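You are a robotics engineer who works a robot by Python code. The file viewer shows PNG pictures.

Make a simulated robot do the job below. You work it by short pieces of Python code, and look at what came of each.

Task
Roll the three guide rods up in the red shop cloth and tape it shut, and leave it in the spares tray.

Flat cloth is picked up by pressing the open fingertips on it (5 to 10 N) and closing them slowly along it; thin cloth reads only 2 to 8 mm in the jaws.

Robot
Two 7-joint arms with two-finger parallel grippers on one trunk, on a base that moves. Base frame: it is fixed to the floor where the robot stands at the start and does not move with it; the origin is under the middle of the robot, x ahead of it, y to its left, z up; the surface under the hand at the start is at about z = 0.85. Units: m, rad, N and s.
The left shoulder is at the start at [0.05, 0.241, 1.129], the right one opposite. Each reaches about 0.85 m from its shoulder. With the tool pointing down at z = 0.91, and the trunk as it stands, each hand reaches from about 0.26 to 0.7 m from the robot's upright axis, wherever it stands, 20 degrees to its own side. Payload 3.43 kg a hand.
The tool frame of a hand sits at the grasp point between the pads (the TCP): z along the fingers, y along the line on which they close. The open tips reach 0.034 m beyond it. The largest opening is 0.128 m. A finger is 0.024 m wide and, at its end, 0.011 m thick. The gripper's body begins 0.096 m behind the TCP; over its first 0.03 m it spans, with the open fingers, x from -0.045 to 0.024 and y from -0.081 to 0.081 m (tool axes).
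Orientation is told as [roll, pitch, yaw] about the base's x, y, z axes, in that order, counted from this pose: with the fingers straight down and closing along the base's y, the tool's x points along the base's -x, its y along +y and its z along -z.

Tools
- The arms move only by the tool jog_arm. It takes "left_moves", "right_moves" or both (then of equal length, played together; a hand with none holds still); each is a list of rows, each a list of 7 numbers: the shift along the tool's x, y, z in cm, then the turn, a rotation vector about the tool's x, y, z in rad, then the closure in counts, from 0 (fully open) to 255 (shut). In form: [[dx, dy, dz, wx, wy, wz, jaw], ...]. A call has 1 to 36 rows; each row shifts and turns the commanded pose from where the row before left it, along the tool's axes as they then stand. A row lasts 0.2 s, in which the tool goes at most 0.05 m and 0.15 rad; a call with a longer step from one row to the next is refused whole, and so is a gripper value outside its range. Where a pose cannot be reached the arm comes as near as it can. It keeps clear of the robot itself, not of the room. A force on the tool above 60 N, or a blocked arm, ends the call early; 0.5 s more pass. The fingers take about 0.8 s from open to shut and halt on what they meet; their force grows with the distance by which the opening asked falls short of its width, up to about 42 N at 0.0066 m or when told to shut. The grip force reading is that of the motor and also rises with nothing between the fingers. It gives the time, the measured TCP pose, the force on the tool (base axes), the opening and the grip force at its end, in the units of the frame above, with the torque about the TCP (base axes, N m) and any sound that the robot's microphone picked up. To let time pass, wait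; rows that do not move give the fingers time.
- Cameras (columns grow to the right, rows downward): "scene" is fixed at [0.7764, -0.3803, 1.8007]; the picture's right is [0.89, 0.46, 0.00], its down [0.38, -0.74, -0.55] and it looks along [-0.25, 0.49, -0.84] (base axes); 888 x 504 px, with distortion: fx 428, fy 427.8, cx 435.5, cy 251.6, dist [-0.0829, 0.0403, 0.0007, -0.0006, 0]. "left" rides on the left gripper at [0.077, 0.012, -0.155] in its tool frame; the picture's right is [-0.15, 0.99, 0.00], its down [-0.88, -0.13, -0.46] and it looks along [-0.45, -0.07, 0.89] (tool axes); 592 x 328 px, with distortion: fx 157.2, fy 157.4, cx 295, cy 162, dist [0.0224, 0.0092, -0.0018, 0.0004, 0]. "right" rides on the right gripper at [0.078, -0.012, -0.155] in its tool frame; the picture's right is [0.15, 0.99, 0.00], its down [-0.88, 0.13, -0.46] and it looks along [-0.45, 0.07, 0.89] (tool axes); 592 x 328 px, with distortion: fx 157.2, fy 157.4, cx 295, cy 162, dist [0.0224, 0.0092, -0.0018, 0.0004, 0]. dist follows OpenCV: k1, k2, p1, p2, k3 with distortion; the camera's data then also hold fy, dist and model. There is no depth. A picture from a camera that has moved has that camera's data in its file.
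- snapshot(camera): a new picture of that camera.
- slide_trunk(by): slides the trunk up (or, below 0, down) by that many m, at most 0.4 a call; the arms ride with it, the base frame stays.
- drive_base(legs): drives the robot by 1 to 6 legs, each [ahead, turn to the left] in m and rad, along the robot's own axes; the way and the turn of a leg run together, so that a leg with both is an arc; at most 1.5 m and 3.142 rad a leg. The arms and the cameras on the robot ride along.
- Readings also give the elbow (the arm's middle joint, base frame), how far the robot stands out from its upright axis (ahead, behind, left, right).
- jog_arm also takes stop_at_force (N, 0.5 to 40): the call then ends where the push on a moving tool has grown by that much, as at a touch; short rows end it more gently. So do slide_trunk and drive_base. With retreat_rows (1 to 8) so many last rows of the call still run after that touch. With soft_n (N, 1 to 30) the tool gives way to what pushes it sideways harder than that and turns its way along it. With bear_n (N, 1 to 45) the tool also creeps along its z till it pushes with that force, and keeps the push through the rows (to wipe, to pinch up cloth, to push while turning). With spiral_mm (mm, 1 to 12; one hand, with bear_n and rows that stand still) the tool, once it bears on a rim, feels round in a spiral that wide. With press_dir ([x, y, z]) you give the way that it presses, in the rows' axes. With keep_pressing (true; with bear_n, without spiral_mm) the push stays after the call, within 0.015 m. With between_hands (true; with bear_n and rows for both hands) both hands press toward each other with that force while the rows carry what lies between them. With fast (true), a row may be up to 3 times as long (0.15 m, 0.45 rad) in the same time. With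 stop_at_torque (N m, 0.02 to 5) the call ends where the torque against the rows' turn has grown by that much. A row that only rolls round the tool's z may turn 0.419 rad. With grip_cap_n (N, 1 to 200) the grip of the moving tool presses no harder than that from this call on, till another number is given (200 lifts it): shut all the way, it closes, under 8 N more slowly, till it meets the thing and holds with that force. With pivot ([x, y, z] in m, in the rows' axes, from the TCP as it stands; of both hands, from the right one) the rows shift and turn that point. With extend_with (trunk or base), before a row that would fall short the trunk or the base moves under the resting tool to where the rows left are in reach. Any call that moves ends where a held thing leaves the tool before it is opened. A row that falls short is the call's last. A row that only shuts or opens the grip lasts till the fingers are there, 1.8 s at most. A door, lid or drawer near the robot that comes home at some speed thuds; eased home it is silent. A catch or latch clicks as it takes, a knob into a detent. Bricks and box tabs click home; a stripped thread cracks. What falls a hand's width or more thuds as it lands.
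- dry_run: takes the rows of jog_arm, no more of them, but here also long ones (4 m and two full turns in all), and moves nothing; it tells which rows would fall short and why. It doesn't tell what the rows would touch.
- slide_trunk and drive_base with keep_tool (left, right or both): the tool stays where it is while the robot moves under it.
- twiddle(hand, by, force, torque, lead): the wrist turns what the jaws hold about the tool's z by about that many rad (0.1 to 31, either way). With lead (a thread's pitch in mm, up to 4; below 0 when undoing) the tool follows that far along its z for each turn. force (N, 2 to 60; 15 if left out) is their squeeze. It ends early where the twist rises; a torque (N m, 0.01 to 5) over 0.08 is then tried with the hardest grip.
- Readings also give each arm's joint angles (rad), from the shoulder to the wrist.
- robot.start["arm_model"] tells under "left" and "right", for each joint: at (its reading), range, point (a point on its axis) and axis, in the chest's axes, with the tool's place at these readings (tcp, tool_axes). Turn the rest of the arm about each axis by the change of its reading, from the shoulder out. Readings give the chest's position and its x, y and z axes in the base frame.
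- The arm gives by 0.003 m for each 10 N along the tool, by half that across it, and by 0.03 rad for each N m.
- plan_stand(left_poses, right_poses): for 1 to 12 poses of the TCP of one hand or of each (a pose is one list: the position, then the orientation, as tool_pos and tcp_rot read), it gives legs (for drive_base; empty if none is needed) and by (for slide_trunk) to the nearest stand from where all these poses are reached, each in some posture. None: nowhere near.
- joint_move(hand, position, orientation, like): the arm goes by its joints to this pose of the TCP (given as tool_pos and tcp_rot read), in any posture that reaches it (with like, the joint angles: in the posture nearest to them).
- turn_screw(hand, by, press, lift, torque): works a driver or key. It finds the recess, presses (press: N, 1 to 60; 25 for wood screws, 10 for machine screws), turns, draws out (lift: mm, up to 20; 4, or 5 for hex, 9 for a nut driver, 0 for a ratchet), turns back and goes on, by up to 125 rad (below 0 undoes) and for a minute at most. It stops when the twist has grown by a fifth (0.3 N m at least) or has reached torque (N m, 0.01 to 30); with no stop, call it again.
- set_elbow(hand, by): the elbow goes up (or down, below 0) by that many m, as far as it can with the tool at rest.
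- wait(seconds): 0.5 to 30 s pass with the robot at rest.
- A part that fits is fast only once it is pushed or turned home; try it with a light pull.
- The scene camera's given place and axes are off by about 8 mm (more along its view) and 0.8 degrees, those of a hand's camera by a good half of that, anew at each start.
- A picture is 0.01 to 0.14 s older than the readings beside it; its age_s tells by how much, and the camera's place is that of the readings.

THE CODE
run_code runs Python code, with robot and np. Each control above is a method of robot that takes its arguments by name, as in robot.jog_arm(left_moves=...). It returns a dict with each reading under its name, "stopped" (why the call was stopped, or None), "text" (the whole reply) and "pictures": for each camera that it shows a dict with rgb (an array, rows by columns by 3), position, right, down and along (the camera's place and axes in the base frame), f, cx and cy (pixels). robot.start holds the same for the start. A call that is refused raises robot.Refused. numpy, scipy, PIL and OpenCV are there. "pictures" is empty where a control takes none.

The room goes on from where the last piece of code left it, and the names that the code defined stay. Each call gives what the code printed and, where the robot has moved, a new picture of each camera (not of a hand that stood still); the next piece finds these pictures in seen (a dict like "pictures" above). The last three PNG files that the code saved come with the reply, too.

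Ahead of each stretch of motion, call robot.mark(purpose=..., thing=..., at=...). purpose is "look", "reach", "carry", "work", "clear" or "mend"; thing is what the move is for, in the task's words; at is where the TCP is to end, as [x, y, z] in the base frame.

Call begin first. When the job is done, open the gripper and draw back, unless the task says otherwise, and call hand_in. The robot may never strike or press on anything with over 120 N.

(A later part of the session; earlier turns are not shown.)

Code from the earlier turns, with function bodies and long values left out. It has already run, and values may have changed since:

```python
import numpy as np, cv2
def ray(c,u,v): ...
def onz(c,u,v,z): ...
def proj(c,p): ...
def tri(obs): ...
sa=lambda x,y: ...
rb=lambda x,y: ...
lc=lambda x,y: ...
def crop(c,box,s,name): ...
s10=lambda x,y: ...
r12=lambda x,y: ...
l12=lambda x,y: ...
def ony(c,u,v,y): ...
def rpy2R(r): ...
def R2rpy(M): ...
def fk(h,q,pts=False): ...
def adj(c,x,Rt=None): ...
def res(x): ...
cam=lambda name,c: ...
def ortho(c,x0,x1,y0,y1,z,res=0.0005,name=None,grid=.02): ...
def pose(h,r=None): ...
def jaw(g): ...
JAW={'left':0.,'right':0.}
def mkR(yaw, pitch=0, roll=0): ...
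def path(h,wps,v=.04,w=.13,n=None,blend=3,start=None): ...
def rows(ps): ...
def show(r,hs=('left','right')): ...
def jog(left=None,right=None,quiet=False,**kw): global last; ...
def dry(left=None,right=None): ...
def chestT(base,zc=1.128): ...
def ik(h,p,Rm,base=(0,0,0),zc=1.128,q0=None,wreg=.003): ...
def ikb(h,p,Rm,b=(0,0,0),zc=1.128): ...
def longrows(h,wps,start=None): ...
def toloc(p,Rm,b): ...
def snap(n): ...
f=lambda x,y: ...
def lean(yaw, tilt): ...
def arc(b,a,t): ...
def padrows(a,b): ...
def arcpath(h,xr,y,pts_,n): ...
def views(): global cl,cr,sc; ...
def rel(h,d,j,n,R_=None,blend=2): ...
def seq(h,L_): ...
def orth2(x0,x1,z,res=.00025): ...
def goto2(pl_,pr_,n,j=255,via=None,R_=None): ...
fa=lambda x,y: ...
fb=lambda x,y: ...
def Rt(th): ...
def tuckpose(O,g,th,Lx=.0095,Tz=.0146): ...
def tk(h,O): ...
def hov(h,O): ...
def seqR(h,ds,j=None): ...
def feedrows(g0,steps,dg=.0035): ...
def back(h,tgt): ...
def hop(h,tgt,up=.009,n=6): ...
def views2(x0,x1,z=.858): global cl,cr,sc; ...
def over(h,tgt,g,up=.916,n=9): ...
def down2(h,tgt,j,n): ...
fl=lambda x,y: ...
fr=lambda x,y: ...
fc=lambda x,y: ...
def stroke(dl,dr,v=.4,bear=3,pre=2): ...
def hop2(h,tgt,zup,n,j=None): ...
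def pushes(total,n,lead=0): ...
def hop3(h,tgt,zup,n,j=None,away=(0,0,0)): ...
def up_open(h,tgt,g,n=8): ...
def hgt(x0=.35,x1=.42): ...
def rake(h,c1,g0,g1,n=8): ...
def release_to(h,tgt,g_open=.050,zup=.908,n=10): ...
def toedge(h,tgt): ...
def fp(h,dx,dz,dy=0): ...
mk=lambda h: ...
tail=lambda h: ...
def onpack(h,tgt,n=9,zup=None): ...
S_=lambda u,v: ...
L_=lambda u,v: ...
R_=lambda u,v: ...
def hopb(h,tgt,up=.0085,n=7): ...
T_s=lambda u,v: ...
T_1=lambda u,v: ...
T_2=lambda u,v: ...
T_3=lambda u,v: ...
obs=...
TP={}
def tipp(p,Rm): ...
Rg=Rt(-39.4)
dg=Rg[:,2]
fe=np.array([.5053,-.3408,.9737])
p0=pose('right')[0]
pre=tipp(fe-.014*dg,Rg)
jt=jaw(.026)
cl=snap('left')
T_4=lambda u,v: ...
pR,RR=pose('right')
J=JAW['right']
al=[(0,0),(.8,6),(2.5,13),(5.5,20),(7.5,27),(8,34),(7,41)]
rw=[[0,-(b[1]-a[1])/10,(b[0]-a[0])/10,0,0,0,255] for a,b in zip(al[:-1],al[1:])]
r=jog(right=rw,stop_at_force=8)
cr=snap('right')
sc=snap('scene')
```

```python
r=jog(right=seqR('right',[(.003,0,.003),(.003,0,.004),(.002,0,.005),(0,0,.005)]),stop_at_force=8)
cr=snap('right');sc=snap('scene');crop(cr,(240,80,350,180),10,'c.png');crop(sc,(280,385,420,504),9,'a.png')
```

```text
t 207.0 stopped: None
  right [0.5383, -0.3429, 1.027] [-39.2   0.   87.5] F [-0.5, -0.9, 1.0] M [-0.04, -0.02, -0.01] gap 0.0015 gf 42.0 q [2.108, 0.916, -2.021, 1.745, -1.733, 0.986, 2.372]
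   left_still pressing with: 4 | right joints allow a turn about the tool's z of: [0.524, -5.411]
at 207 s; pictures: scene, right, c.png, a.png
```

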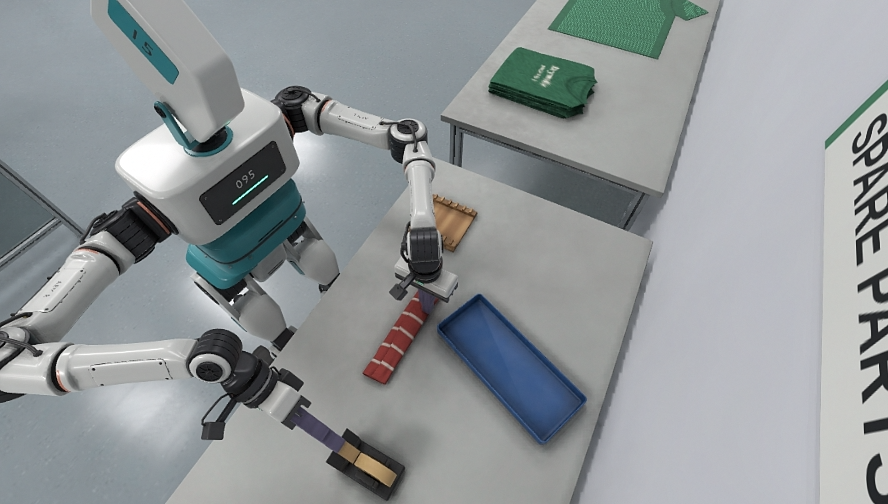

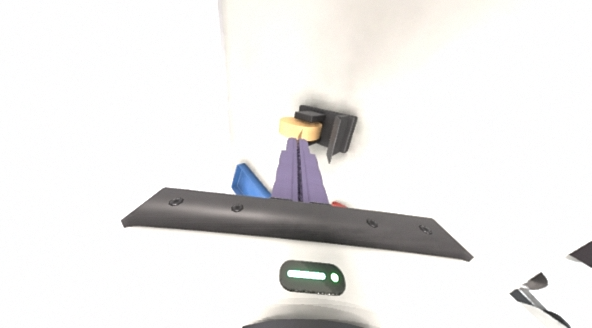

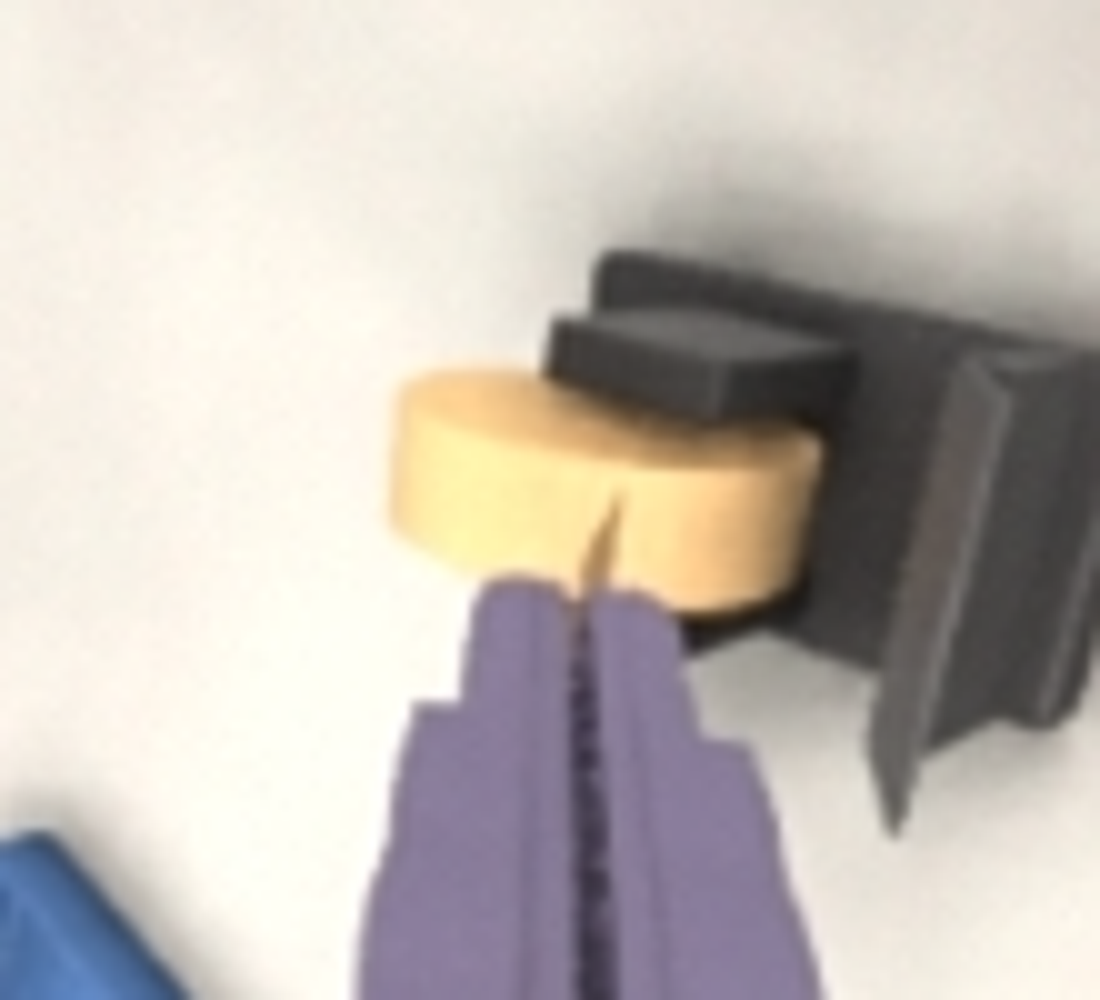

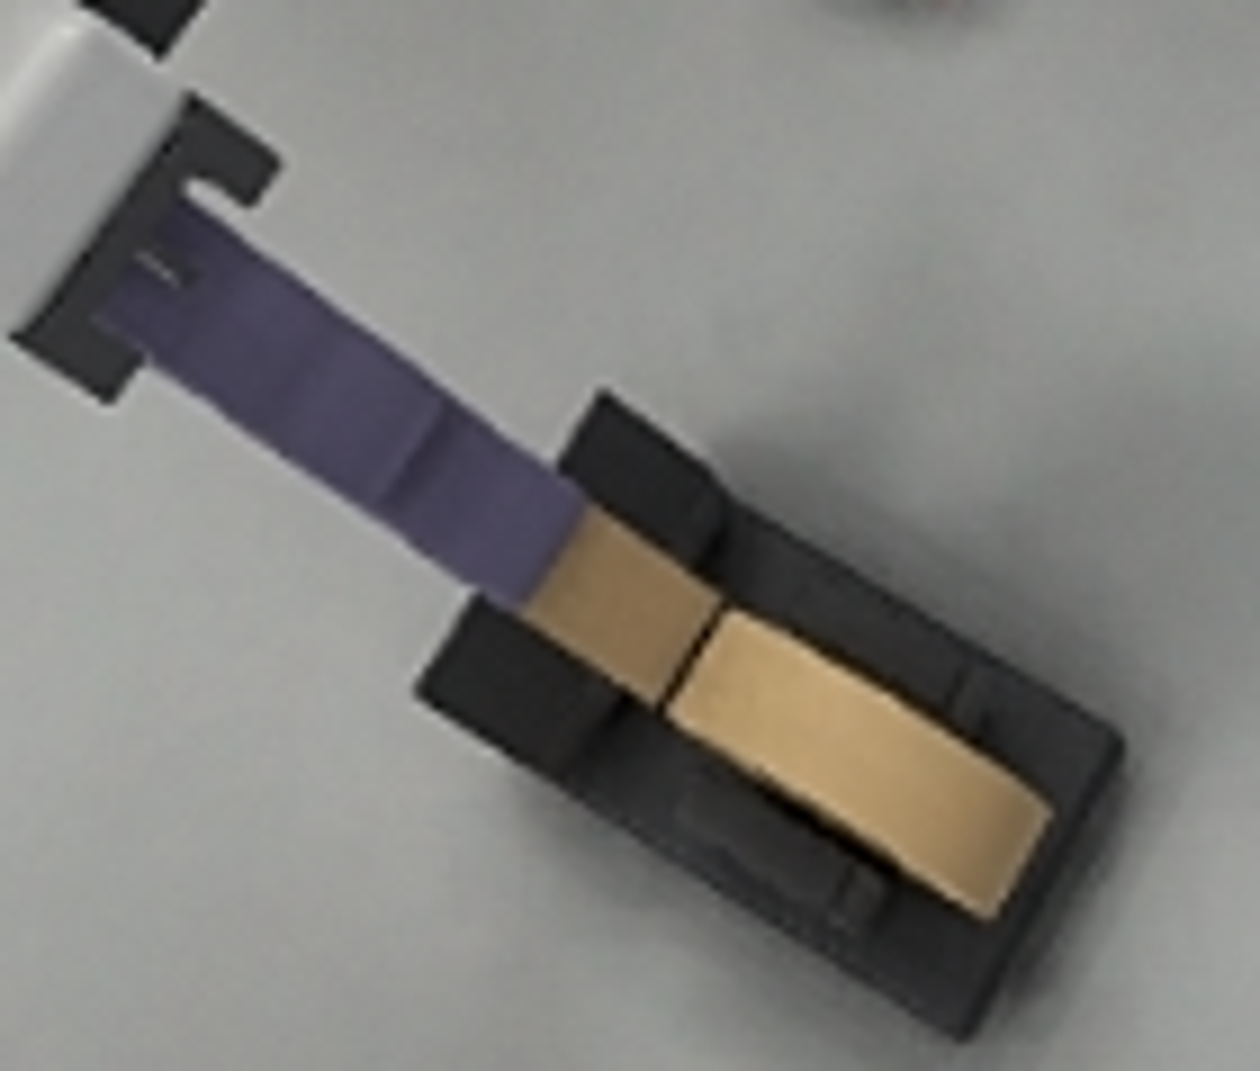

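```python
pR,RR=pose('right')
p,e=tri([(sc,280+658/9-.5,385+708/9-.5),(cr,240+62.2-.5,80+49.2-.5)]);print(p,e,(RR.T@(p-pR)*1000).round(1))
Ra=Rt(-42)
YT=-.062
p0=pR
hov=tipp((.5125,YT,.912),Ra)
robot.mark(purpose='carry',thing='tape strip onto the seam of the roll',at=list(tipp((.501,YT,.872),Ra).round(3)))
rw=rows(path('right',[(p0+[-.025,.015,.012],None,None,.015),(np.r_[hov[0]-.012,-.20,1.0],Ra,None,.035),(hov+[-.008,-.02,.012],Ra,None,.03),(hov,Ra,None,.01)],blend=3))
dry(right=rw);print(len(rw))
r=jog(right=rw)
cl=snap('left');cr=snap('right');sc=snap('scene')
crop(sc,(330,270,460,400),8,'c.png');crop(cl,(230,0,380,200),6,'a.png');crop(cr,(240,70,380,210),8,'b.png')
```

```text
[ 0.5861 -0.3572  0.9545] [0.0007, 0.0007] [12.2  8.3 86.7]
every row is in reach
15
t 210.6 stopped: None
  right [0.4914, -0.0608, 0.9359] [-42.2   0.1  87.5] F [-0.3, 0.8, -0.8] M [0.02, 0.04, 0.0] gap 0.0015 gf 42.3 q [1.435, 0.305, -1.482, 1.904, -2.41, 1.58, 3.016]
   left_still pressing with: 4 | right joints allow a turn about the tool's z of: [0.349, -6.283]
at 211 s; pictures: scene, right, c.png, a.png, b.png
```

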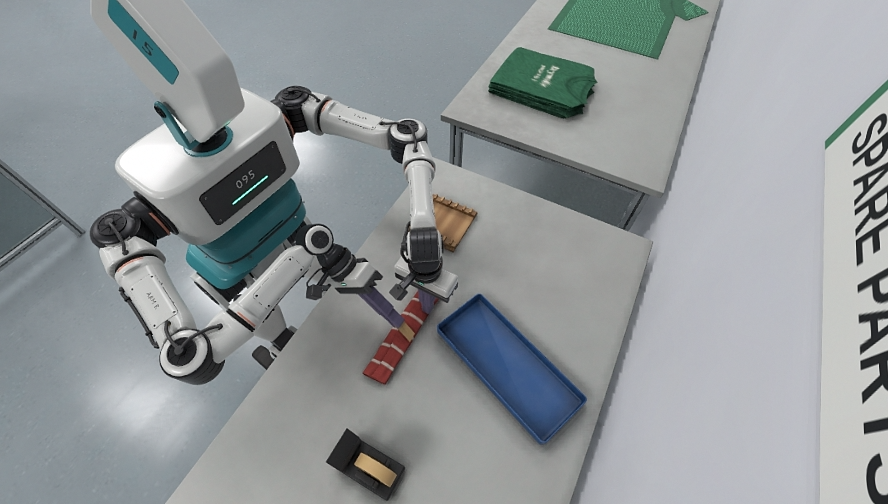

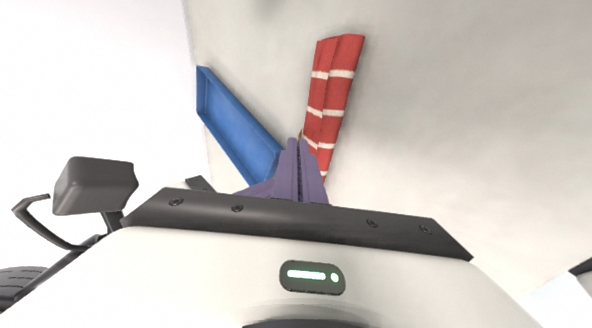

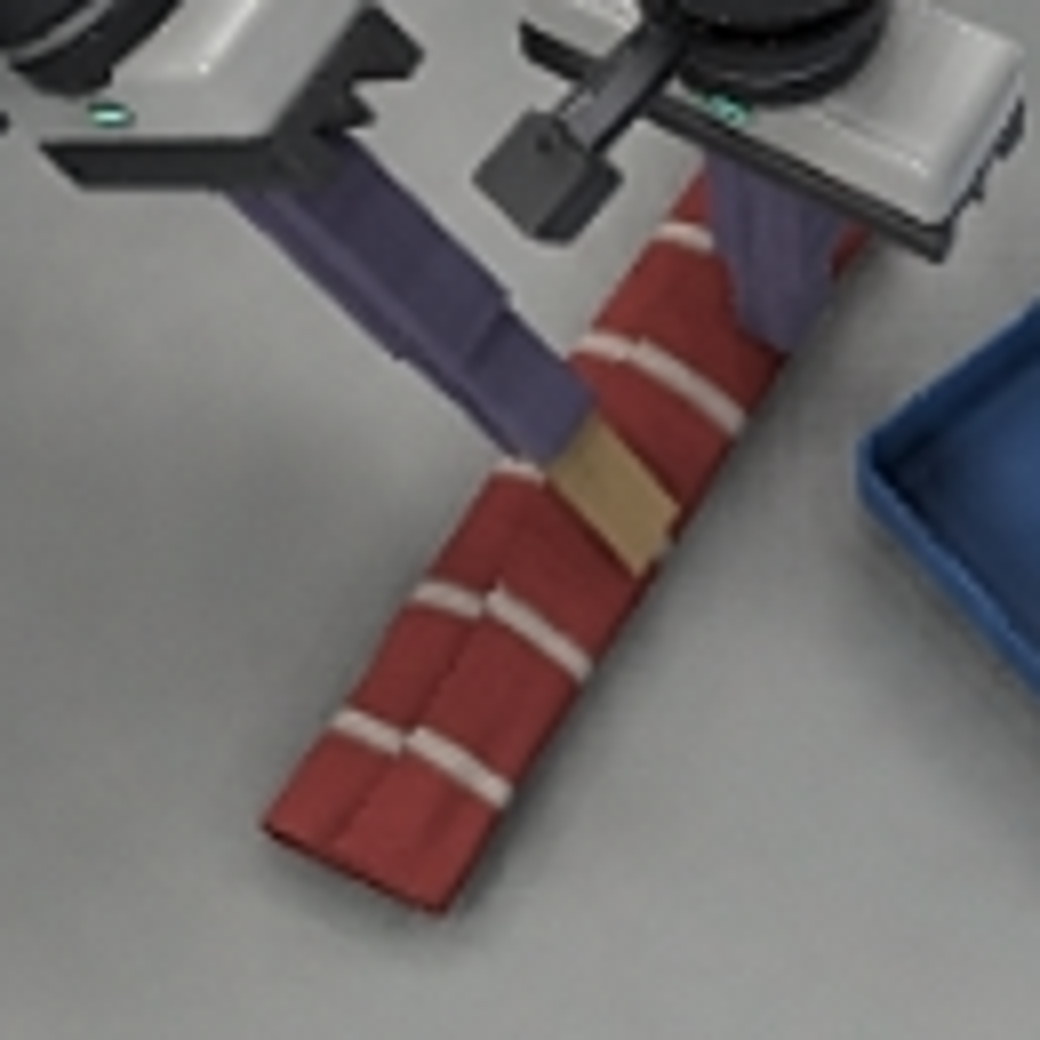

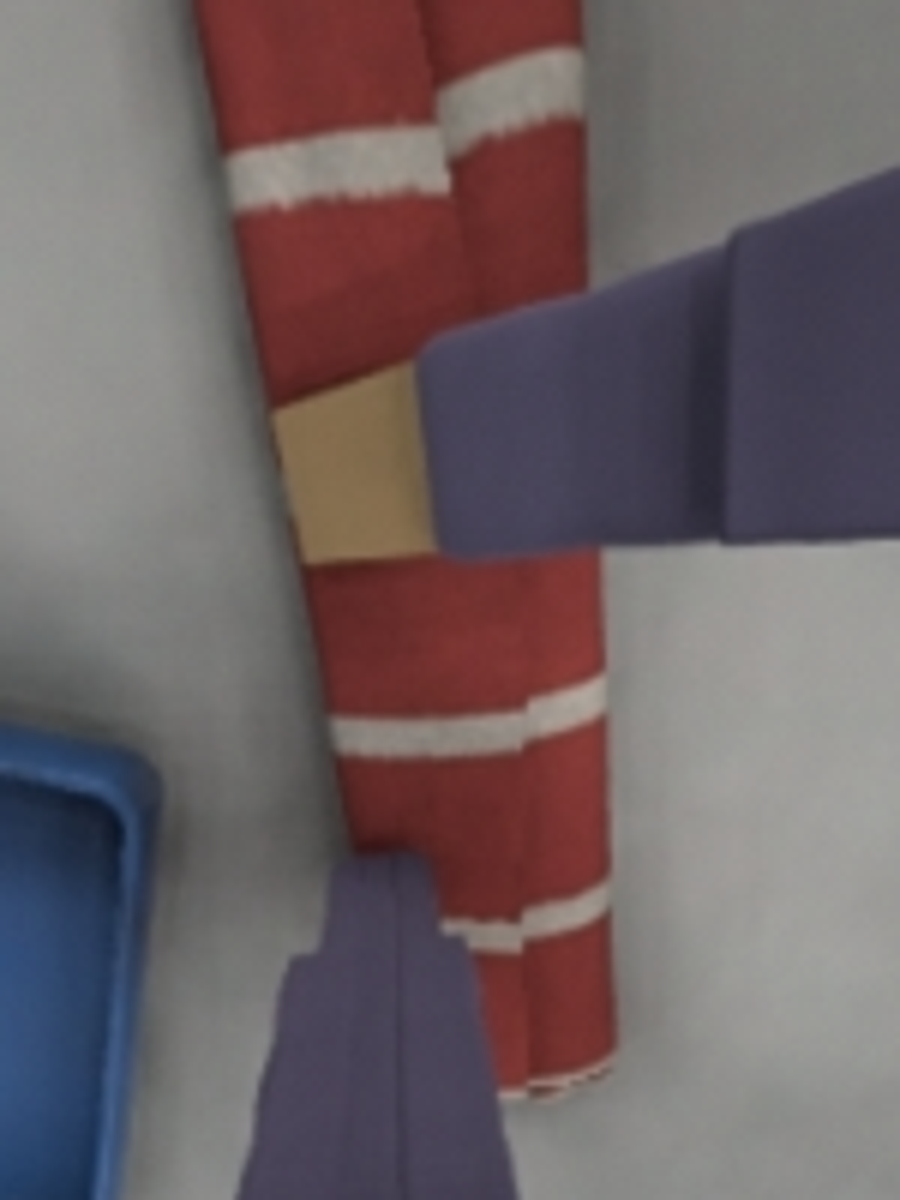

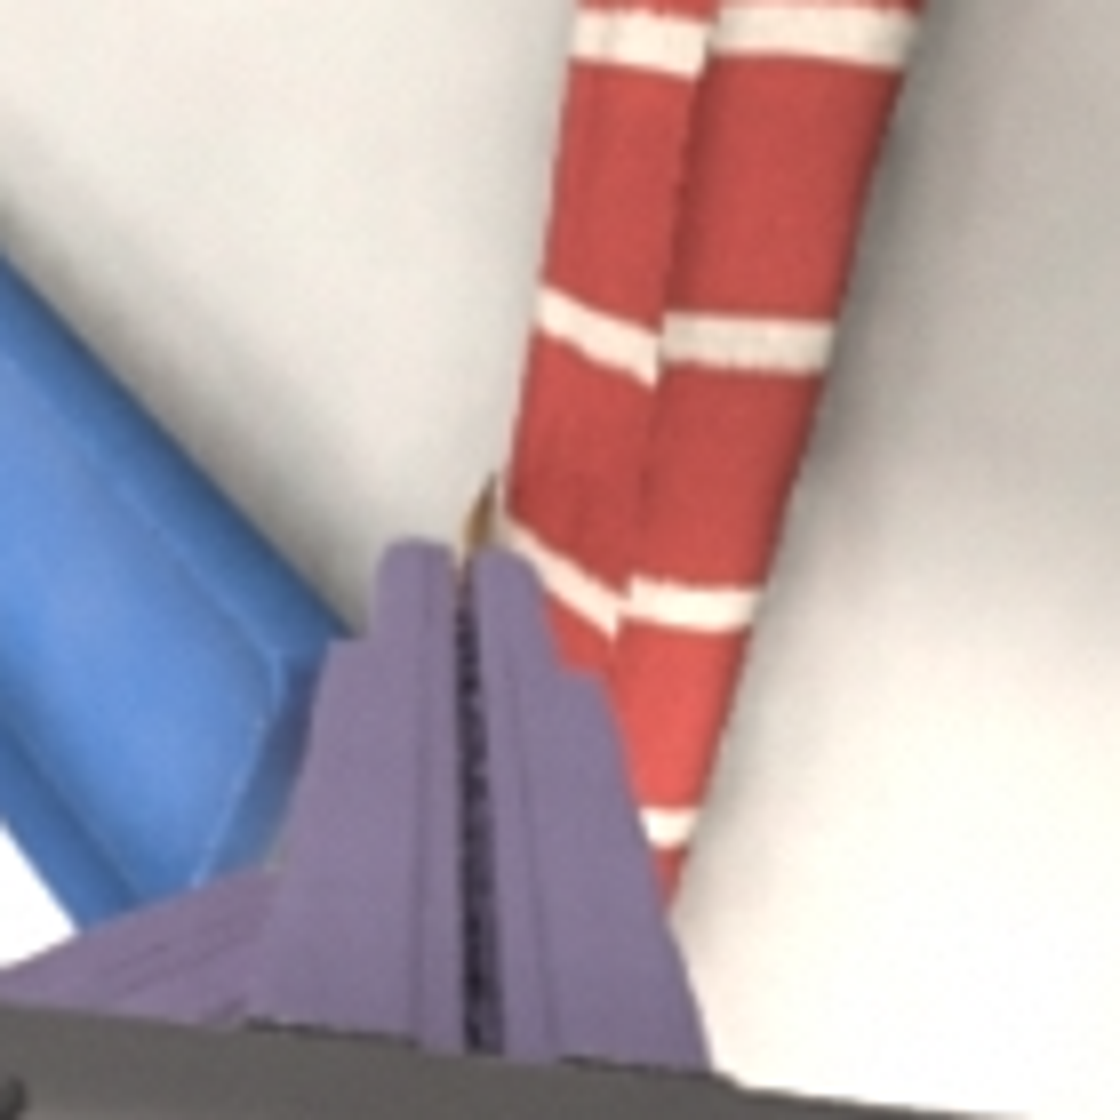

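```python
pR,RR=pose('right')
pm,e=tri([(sc,330+640/8-.5,270+577/8-.5),(cl,230+273/6-.5,410/6-.5),(cr,240+492/8-.5,70+472/8-.5)]);print(pm,e,(RR.T@(pm-pR)*1000).round(1))
print('pinch',pR+.034*RR[:,2])
for nm,a,b in (('seam',(510,478),(620,605)),('rear',(590,430),(758,608))):
    print(nm,tri([(cl,230+a[0]/6-.5,a[1]/6-.5),(cr,240+b[0]/8-.5,70+b[1]/8-.5)]))
print('seam2',tri([(cl,230+445/6-.5,155/6-.5),(cr,240+657/8-.5,70+365/8-.5)]),'seam3',tri([(cl,230+525/6-.5,728/6-.5),(cr,240+640/8-.5,70+828/8-.5)]))
wp=[(.5175,.901),(.513,.894),(.5065,.886),(.503,.878),(.502,.874)]
rw=rows(path('right',[(tipp((x,YT,z),Ra),Ra,None,.006) for x,z in wp],blend=2))
dry(right=rw);print(len(rw))
```

```text
[ 0.5442 -0.0749  0.8675] [0.0014, 0.0021, 0.0021] [11.7  6.5 86.5]
pinch [ 0.5142 -0.0618  0.9107]
seam (array([ 0.5088, -0.0581,  0.8676]), [0.0028, 0.0028])
rear (array([ 0.4908, -0.0613,  0.8496]), [0.0015, 0.0015])
seam2 (array([ 0.5123, -0.1014,  0.8647]), [0.0019, 0.0019]) seam3 (array([ 0.508 , -0.007 ,  0.8459]), [0.0005, 0.0005])
every row is in reach
8
at 211 s; pictures: scene
```

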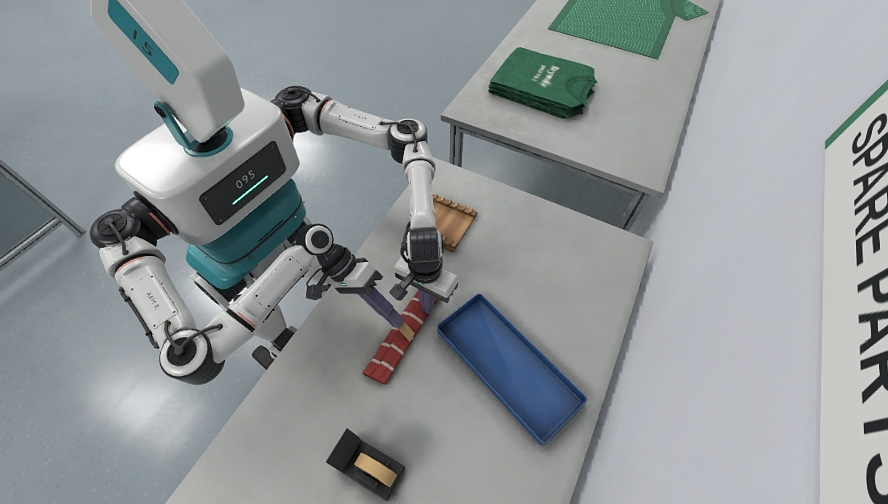

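```python
robot.mark(purpose='work',thing='lay the tape strip across the seam of the roll',at=list(tipp((.502,YT,.874),Ra).round(3)))
wp=[(.5185,.906),(.5175,.900),(.513,.894),(.507,.886),(.504,.879),(.503,.8745)]
rw=rows(path('right',[(tipp((x,YT,z),Ra),Ra,None,.006) for x,z in wp],blend=2))
r=jog(right=rw,stop_at_force=4)
cl=snap('left');cr=snap('right');sc=snap('scene')
pR,RR=pose('right');print('pinch',pR+.034*RR[:,2]);show(r,['left'])
crop(sc,(350,290,450,390),10,'c.png');crop(cl,(240,20,370,150),8,'a.png');crop(cr,(240,70,360,190),9,'b.png')
```

```text
t 213.0 stopped: None
  right [0.4786, -0.0623, 0.9002] [-42.2   0.1  87.6] F [-0.1, 0.6, 0.7] M [0.02, -0.02, 0.04] gap 0.0015 gf 42.0 q [1.307, 0.314, -1.471, 1.937, -2.532, 1.597, 3.012]
   left_still pressing with: 4 | right joints allow a turn about the tool's z of: [0.349, -5.585]
pinch [ 0.5014 -0.0633  0.875 ]
t 213.0 stopped: None
  left [0.5423, 0.0185, 0.9006] [ 0.2 -0.3 87.6] F [-0.8, 0.2, 5.1] M [-0.02, 0.03, 0.04] gap 0.0 gf 32.5 q [1.567, 0.269, -1.529, 1.148, -1.592, 1.613, -0.586]
   left_still pressing with: 4 | right joints allow a turn about the tool's z of: [0.349, -5.585]
at 213 s; pictures: scene, right, c.png, a.png, b.png
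```

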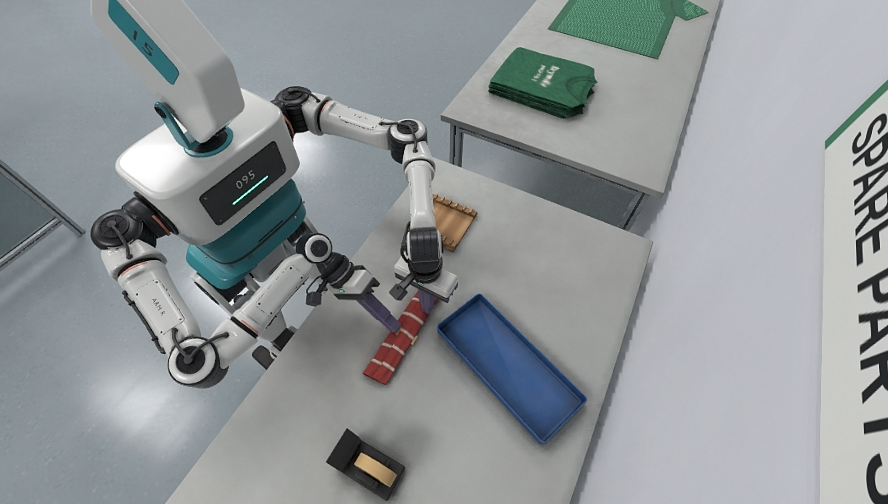

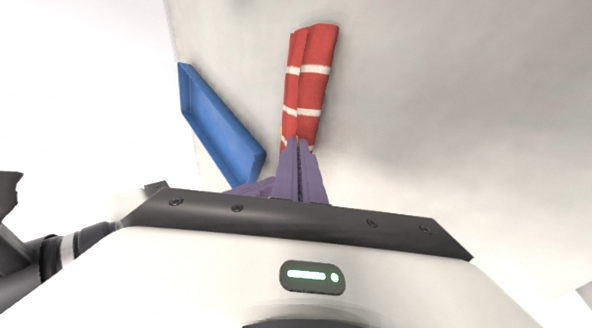

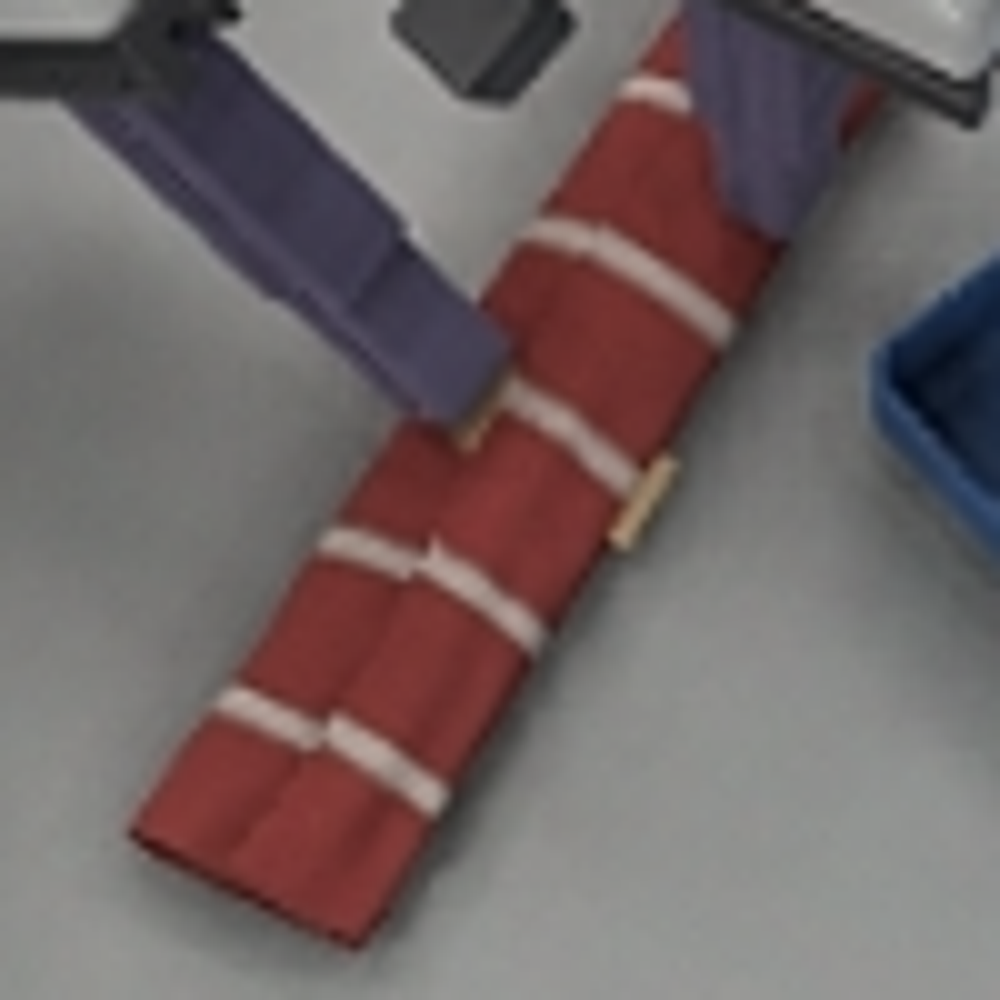

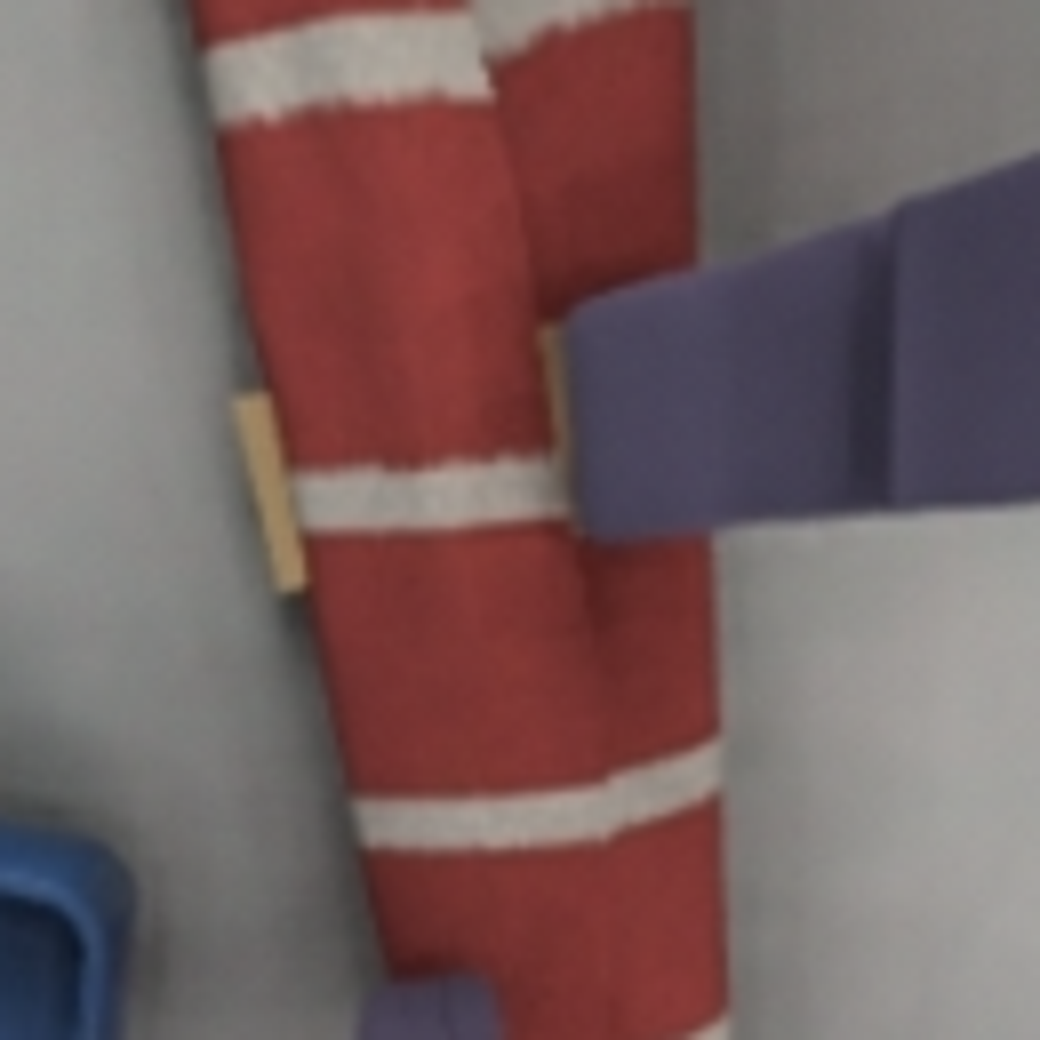

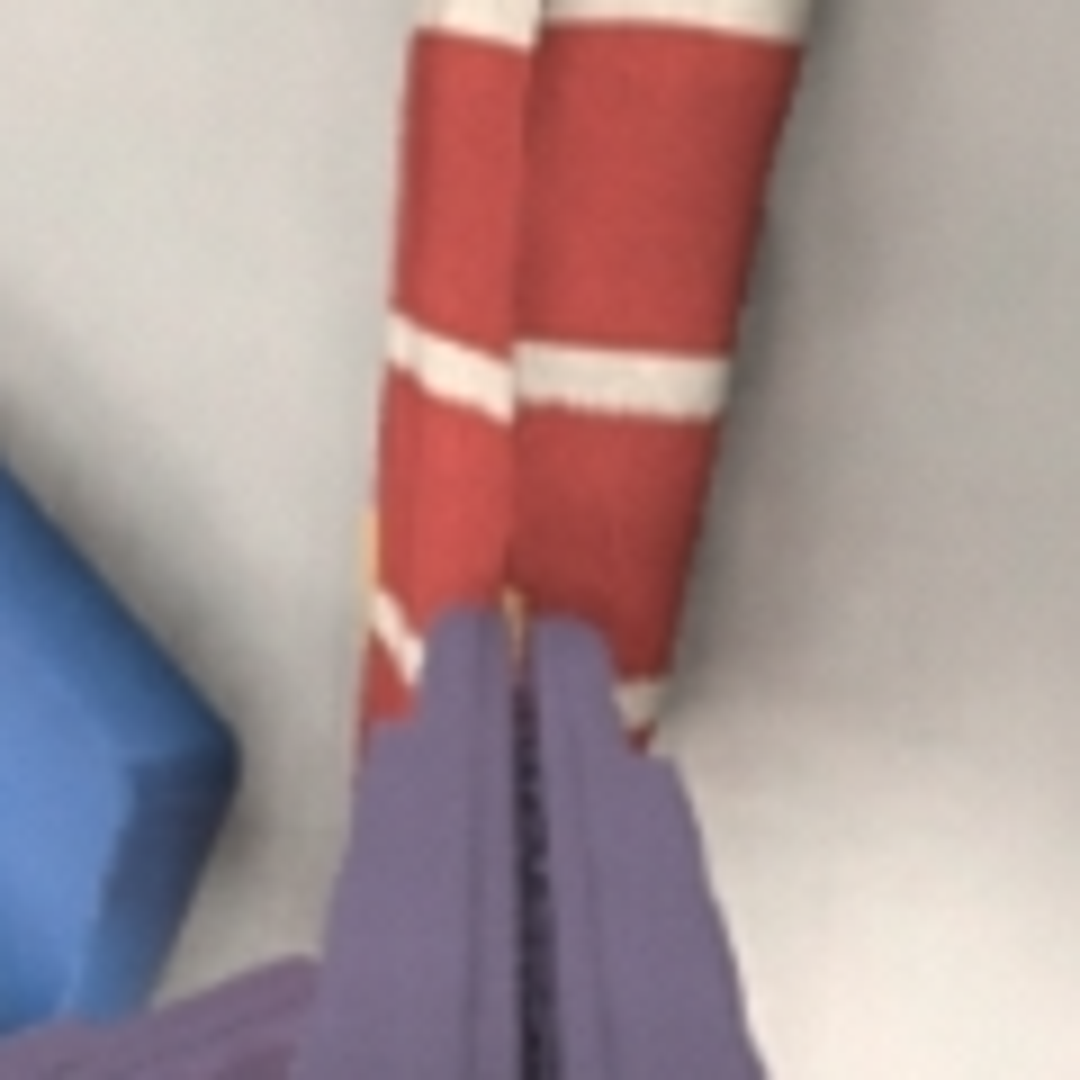

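```python
A_=lambda u,v:(cl,240+u/8-.5,20+v/8-.5)
B_=lambda u,v:(cr,240+u/9-.5,70+v/9-.5)
C_=lambda u,v:(sc,350+u/10-.5,290+v/10-.5)
for nm,o in dict(tip_m=[A_(235,398),B_(366,512),C_(622,552)],tip_p=[A_(280,595),C_(680,465)],edge_at_strip=[A_(538,328),B_(508,592),C_(468,452)],edge_s4=[A_(490,65),B_(514,392),C_(428,560)],body_s4=[A_(480,25),B_(518,372),C_(415,570)]).items():
    p,e=tri(o);print(nm,p.round(4),e)
crop(cr,(270,105,325,160),20,'b.png');crop(sc,(380,312,430,362),22,'c.png')
ortho(cl,.48,.565,-.12,.0,.868,.0001,'a.png',.01)
```

```text
tip_m [ 0.5507 -0.0757  0.8588] [0.0027, 0.0017, 0.0019]
tip_p [ 0.5516 -0.0507  0.8606] [0.0011, 0.0011]
edge_at_strip [ 0.5101 -0.0744  0.8683] [0.003, 0.0019, 0.0028]
edge_s4 [ 0.5135 -0.1011  0.8668] [0.0029, 0.0031, 0.0016]
body_s4 [ 0.513  -0.1044  0.8673] [0.0032, 0.0026, 0.0024]
at 213 s; pictures: b.png, c.png, a.png
```

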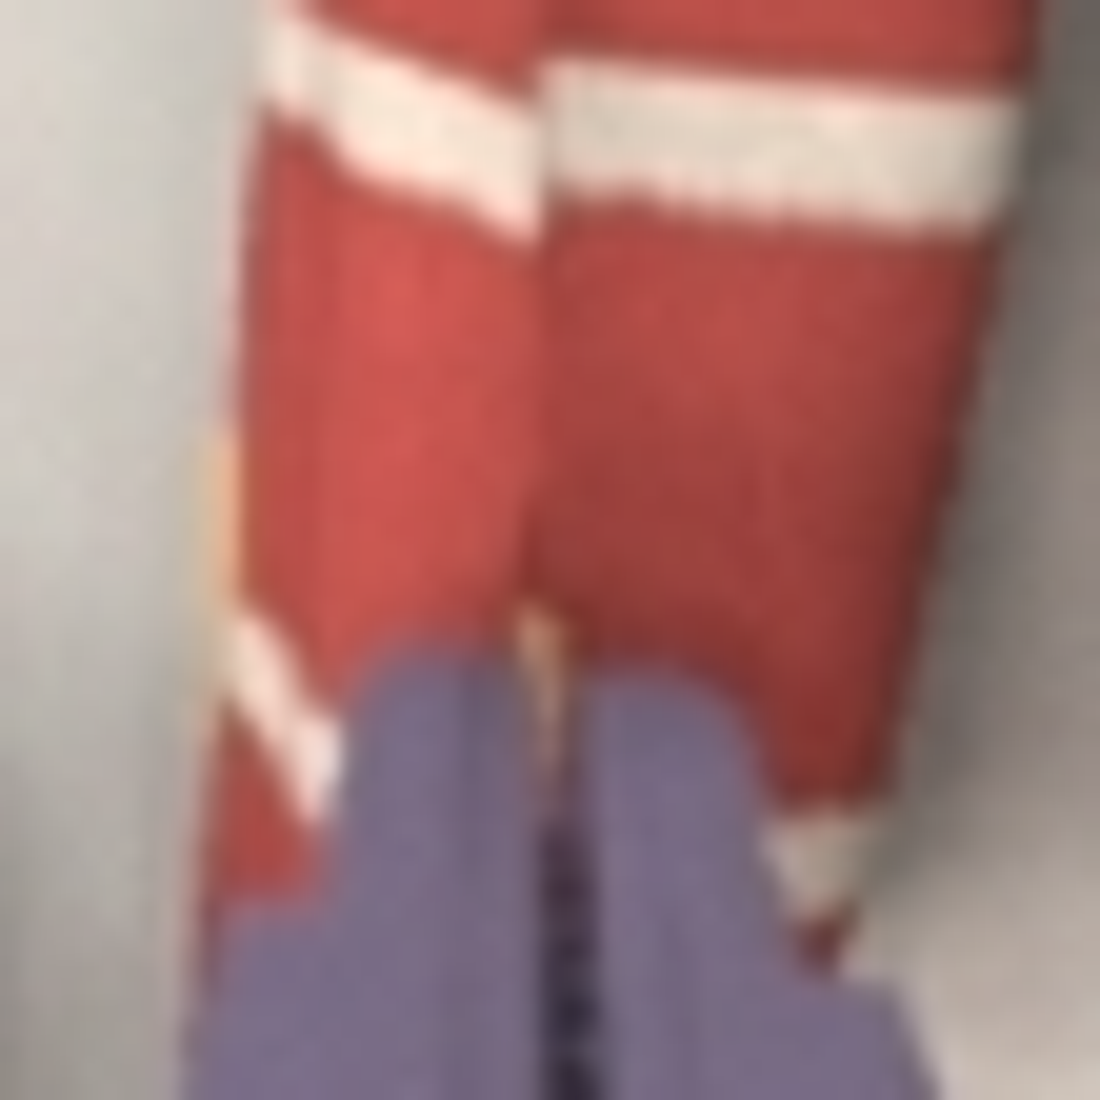

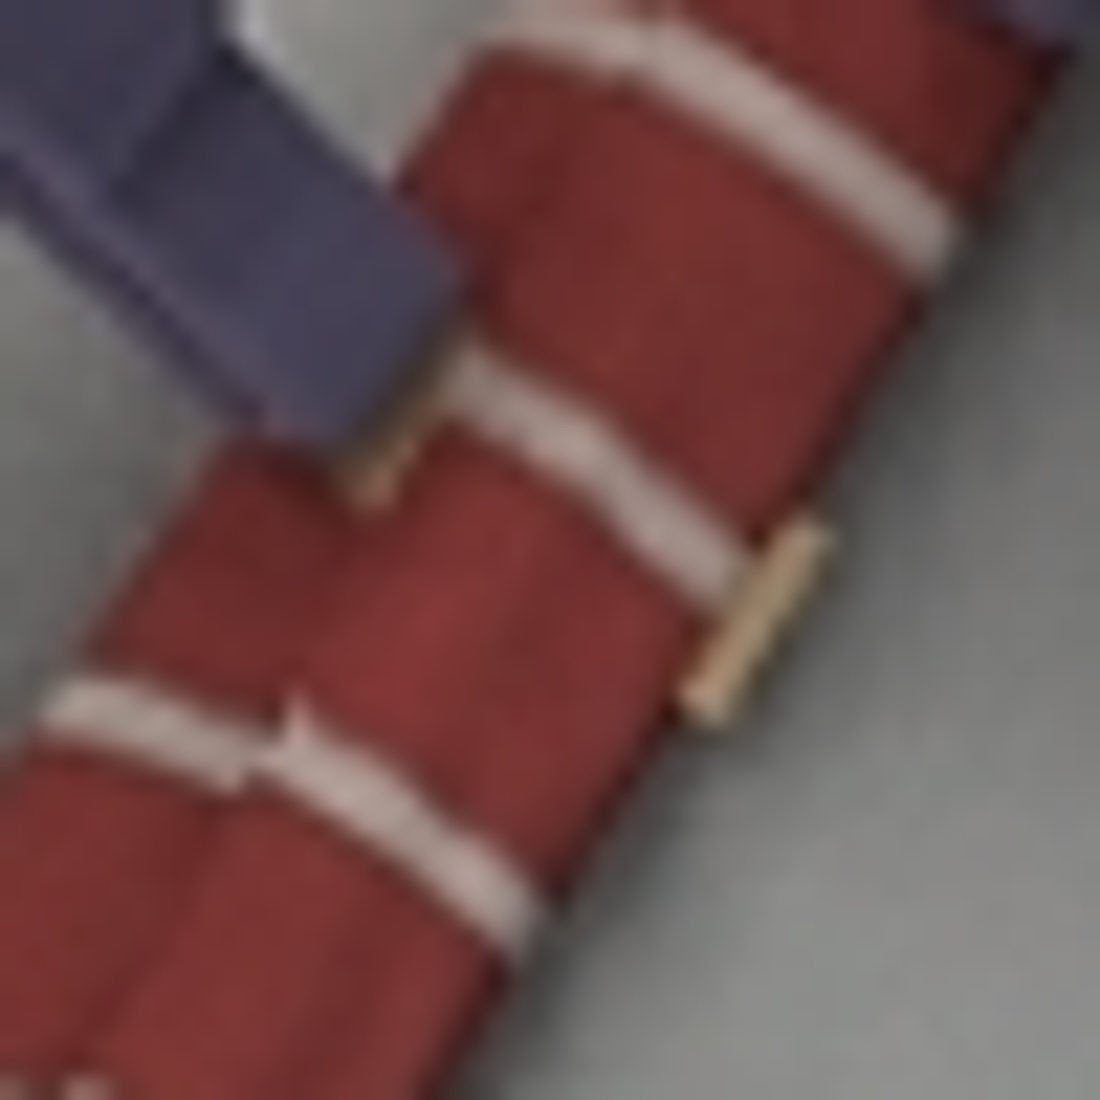

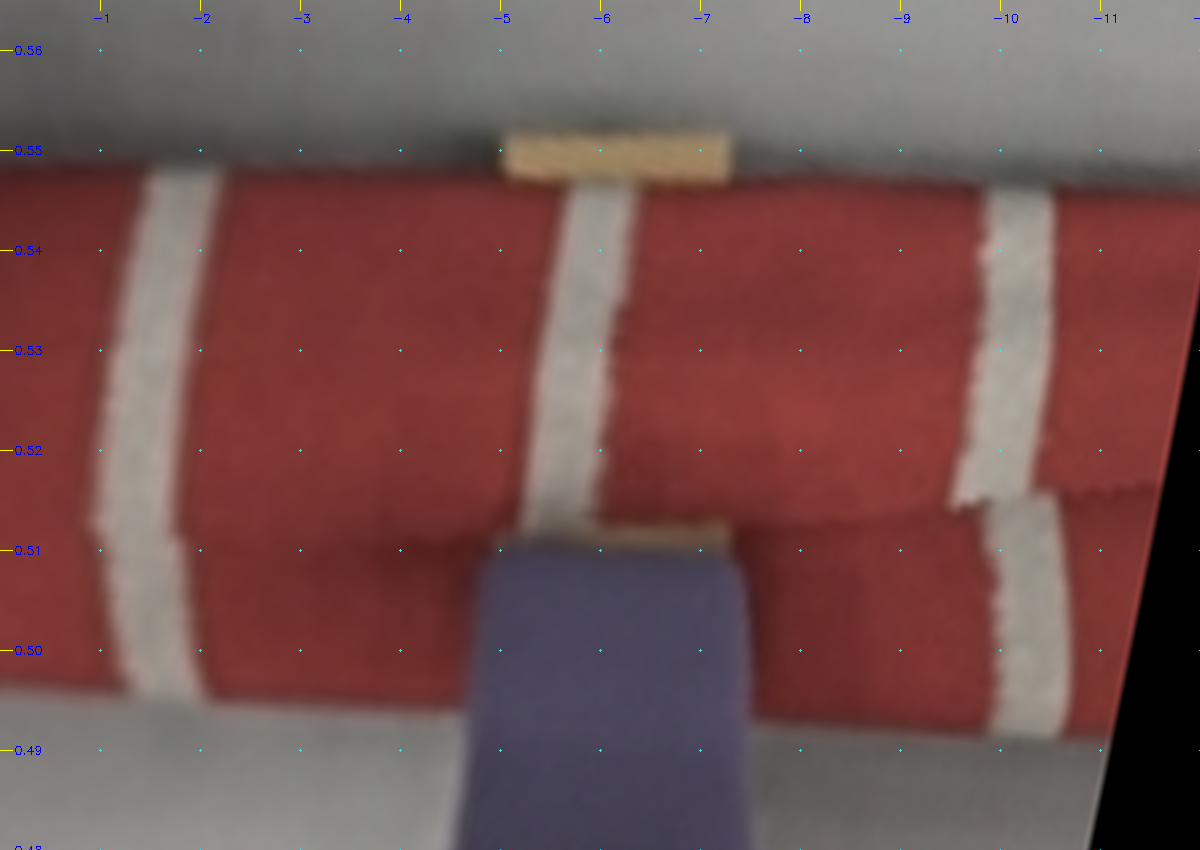

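```python
robot.mark(purpose='mend',thing='tape strip that shows under the flap',at=list(tipp((.507,YT,.887),Ra).round(3)))
r=jog(right=seqR('right',[(.001,0,.004),(.002,0,.004),(.002,0,.004)]),stop_at_force=5)
def tv():
    global cl,cr,sc
    cl=snap('left');cr=snap('right');sc=snap('scene')
    pR,RR=pose('right');print('pinch',(pR+.034*RR[:,2]).round(4))
    crop(sc,(372,305,442,375),14,'c.png');ortho(cl,.48,.565,-.12,.0,.868,.0001,'a.png',.01);crop(cr,(255,90,335,170),13,'b.png')
tv()
```

```text
t 213.9 stopped: None
  right [0.4837, -0.0613, 0.9102] [-42.2   0.1  87.5] F [0.2, 0.4, -0.3] M [0.01, 0.05, -0.01] gap 0.0015 gf 41.8 q [1.325, 0.307, -1.449, 1.923, -2.508, 1.604, 2.993]
   left_still pressing with: 4 | right joints allow a turn about the tool's z of: [0.349, -5.934]
pinch [ 0.5065 -0.0623  0.885 ]
at 214 s; pictures: scene, right, c.png, a.png, b.png
```

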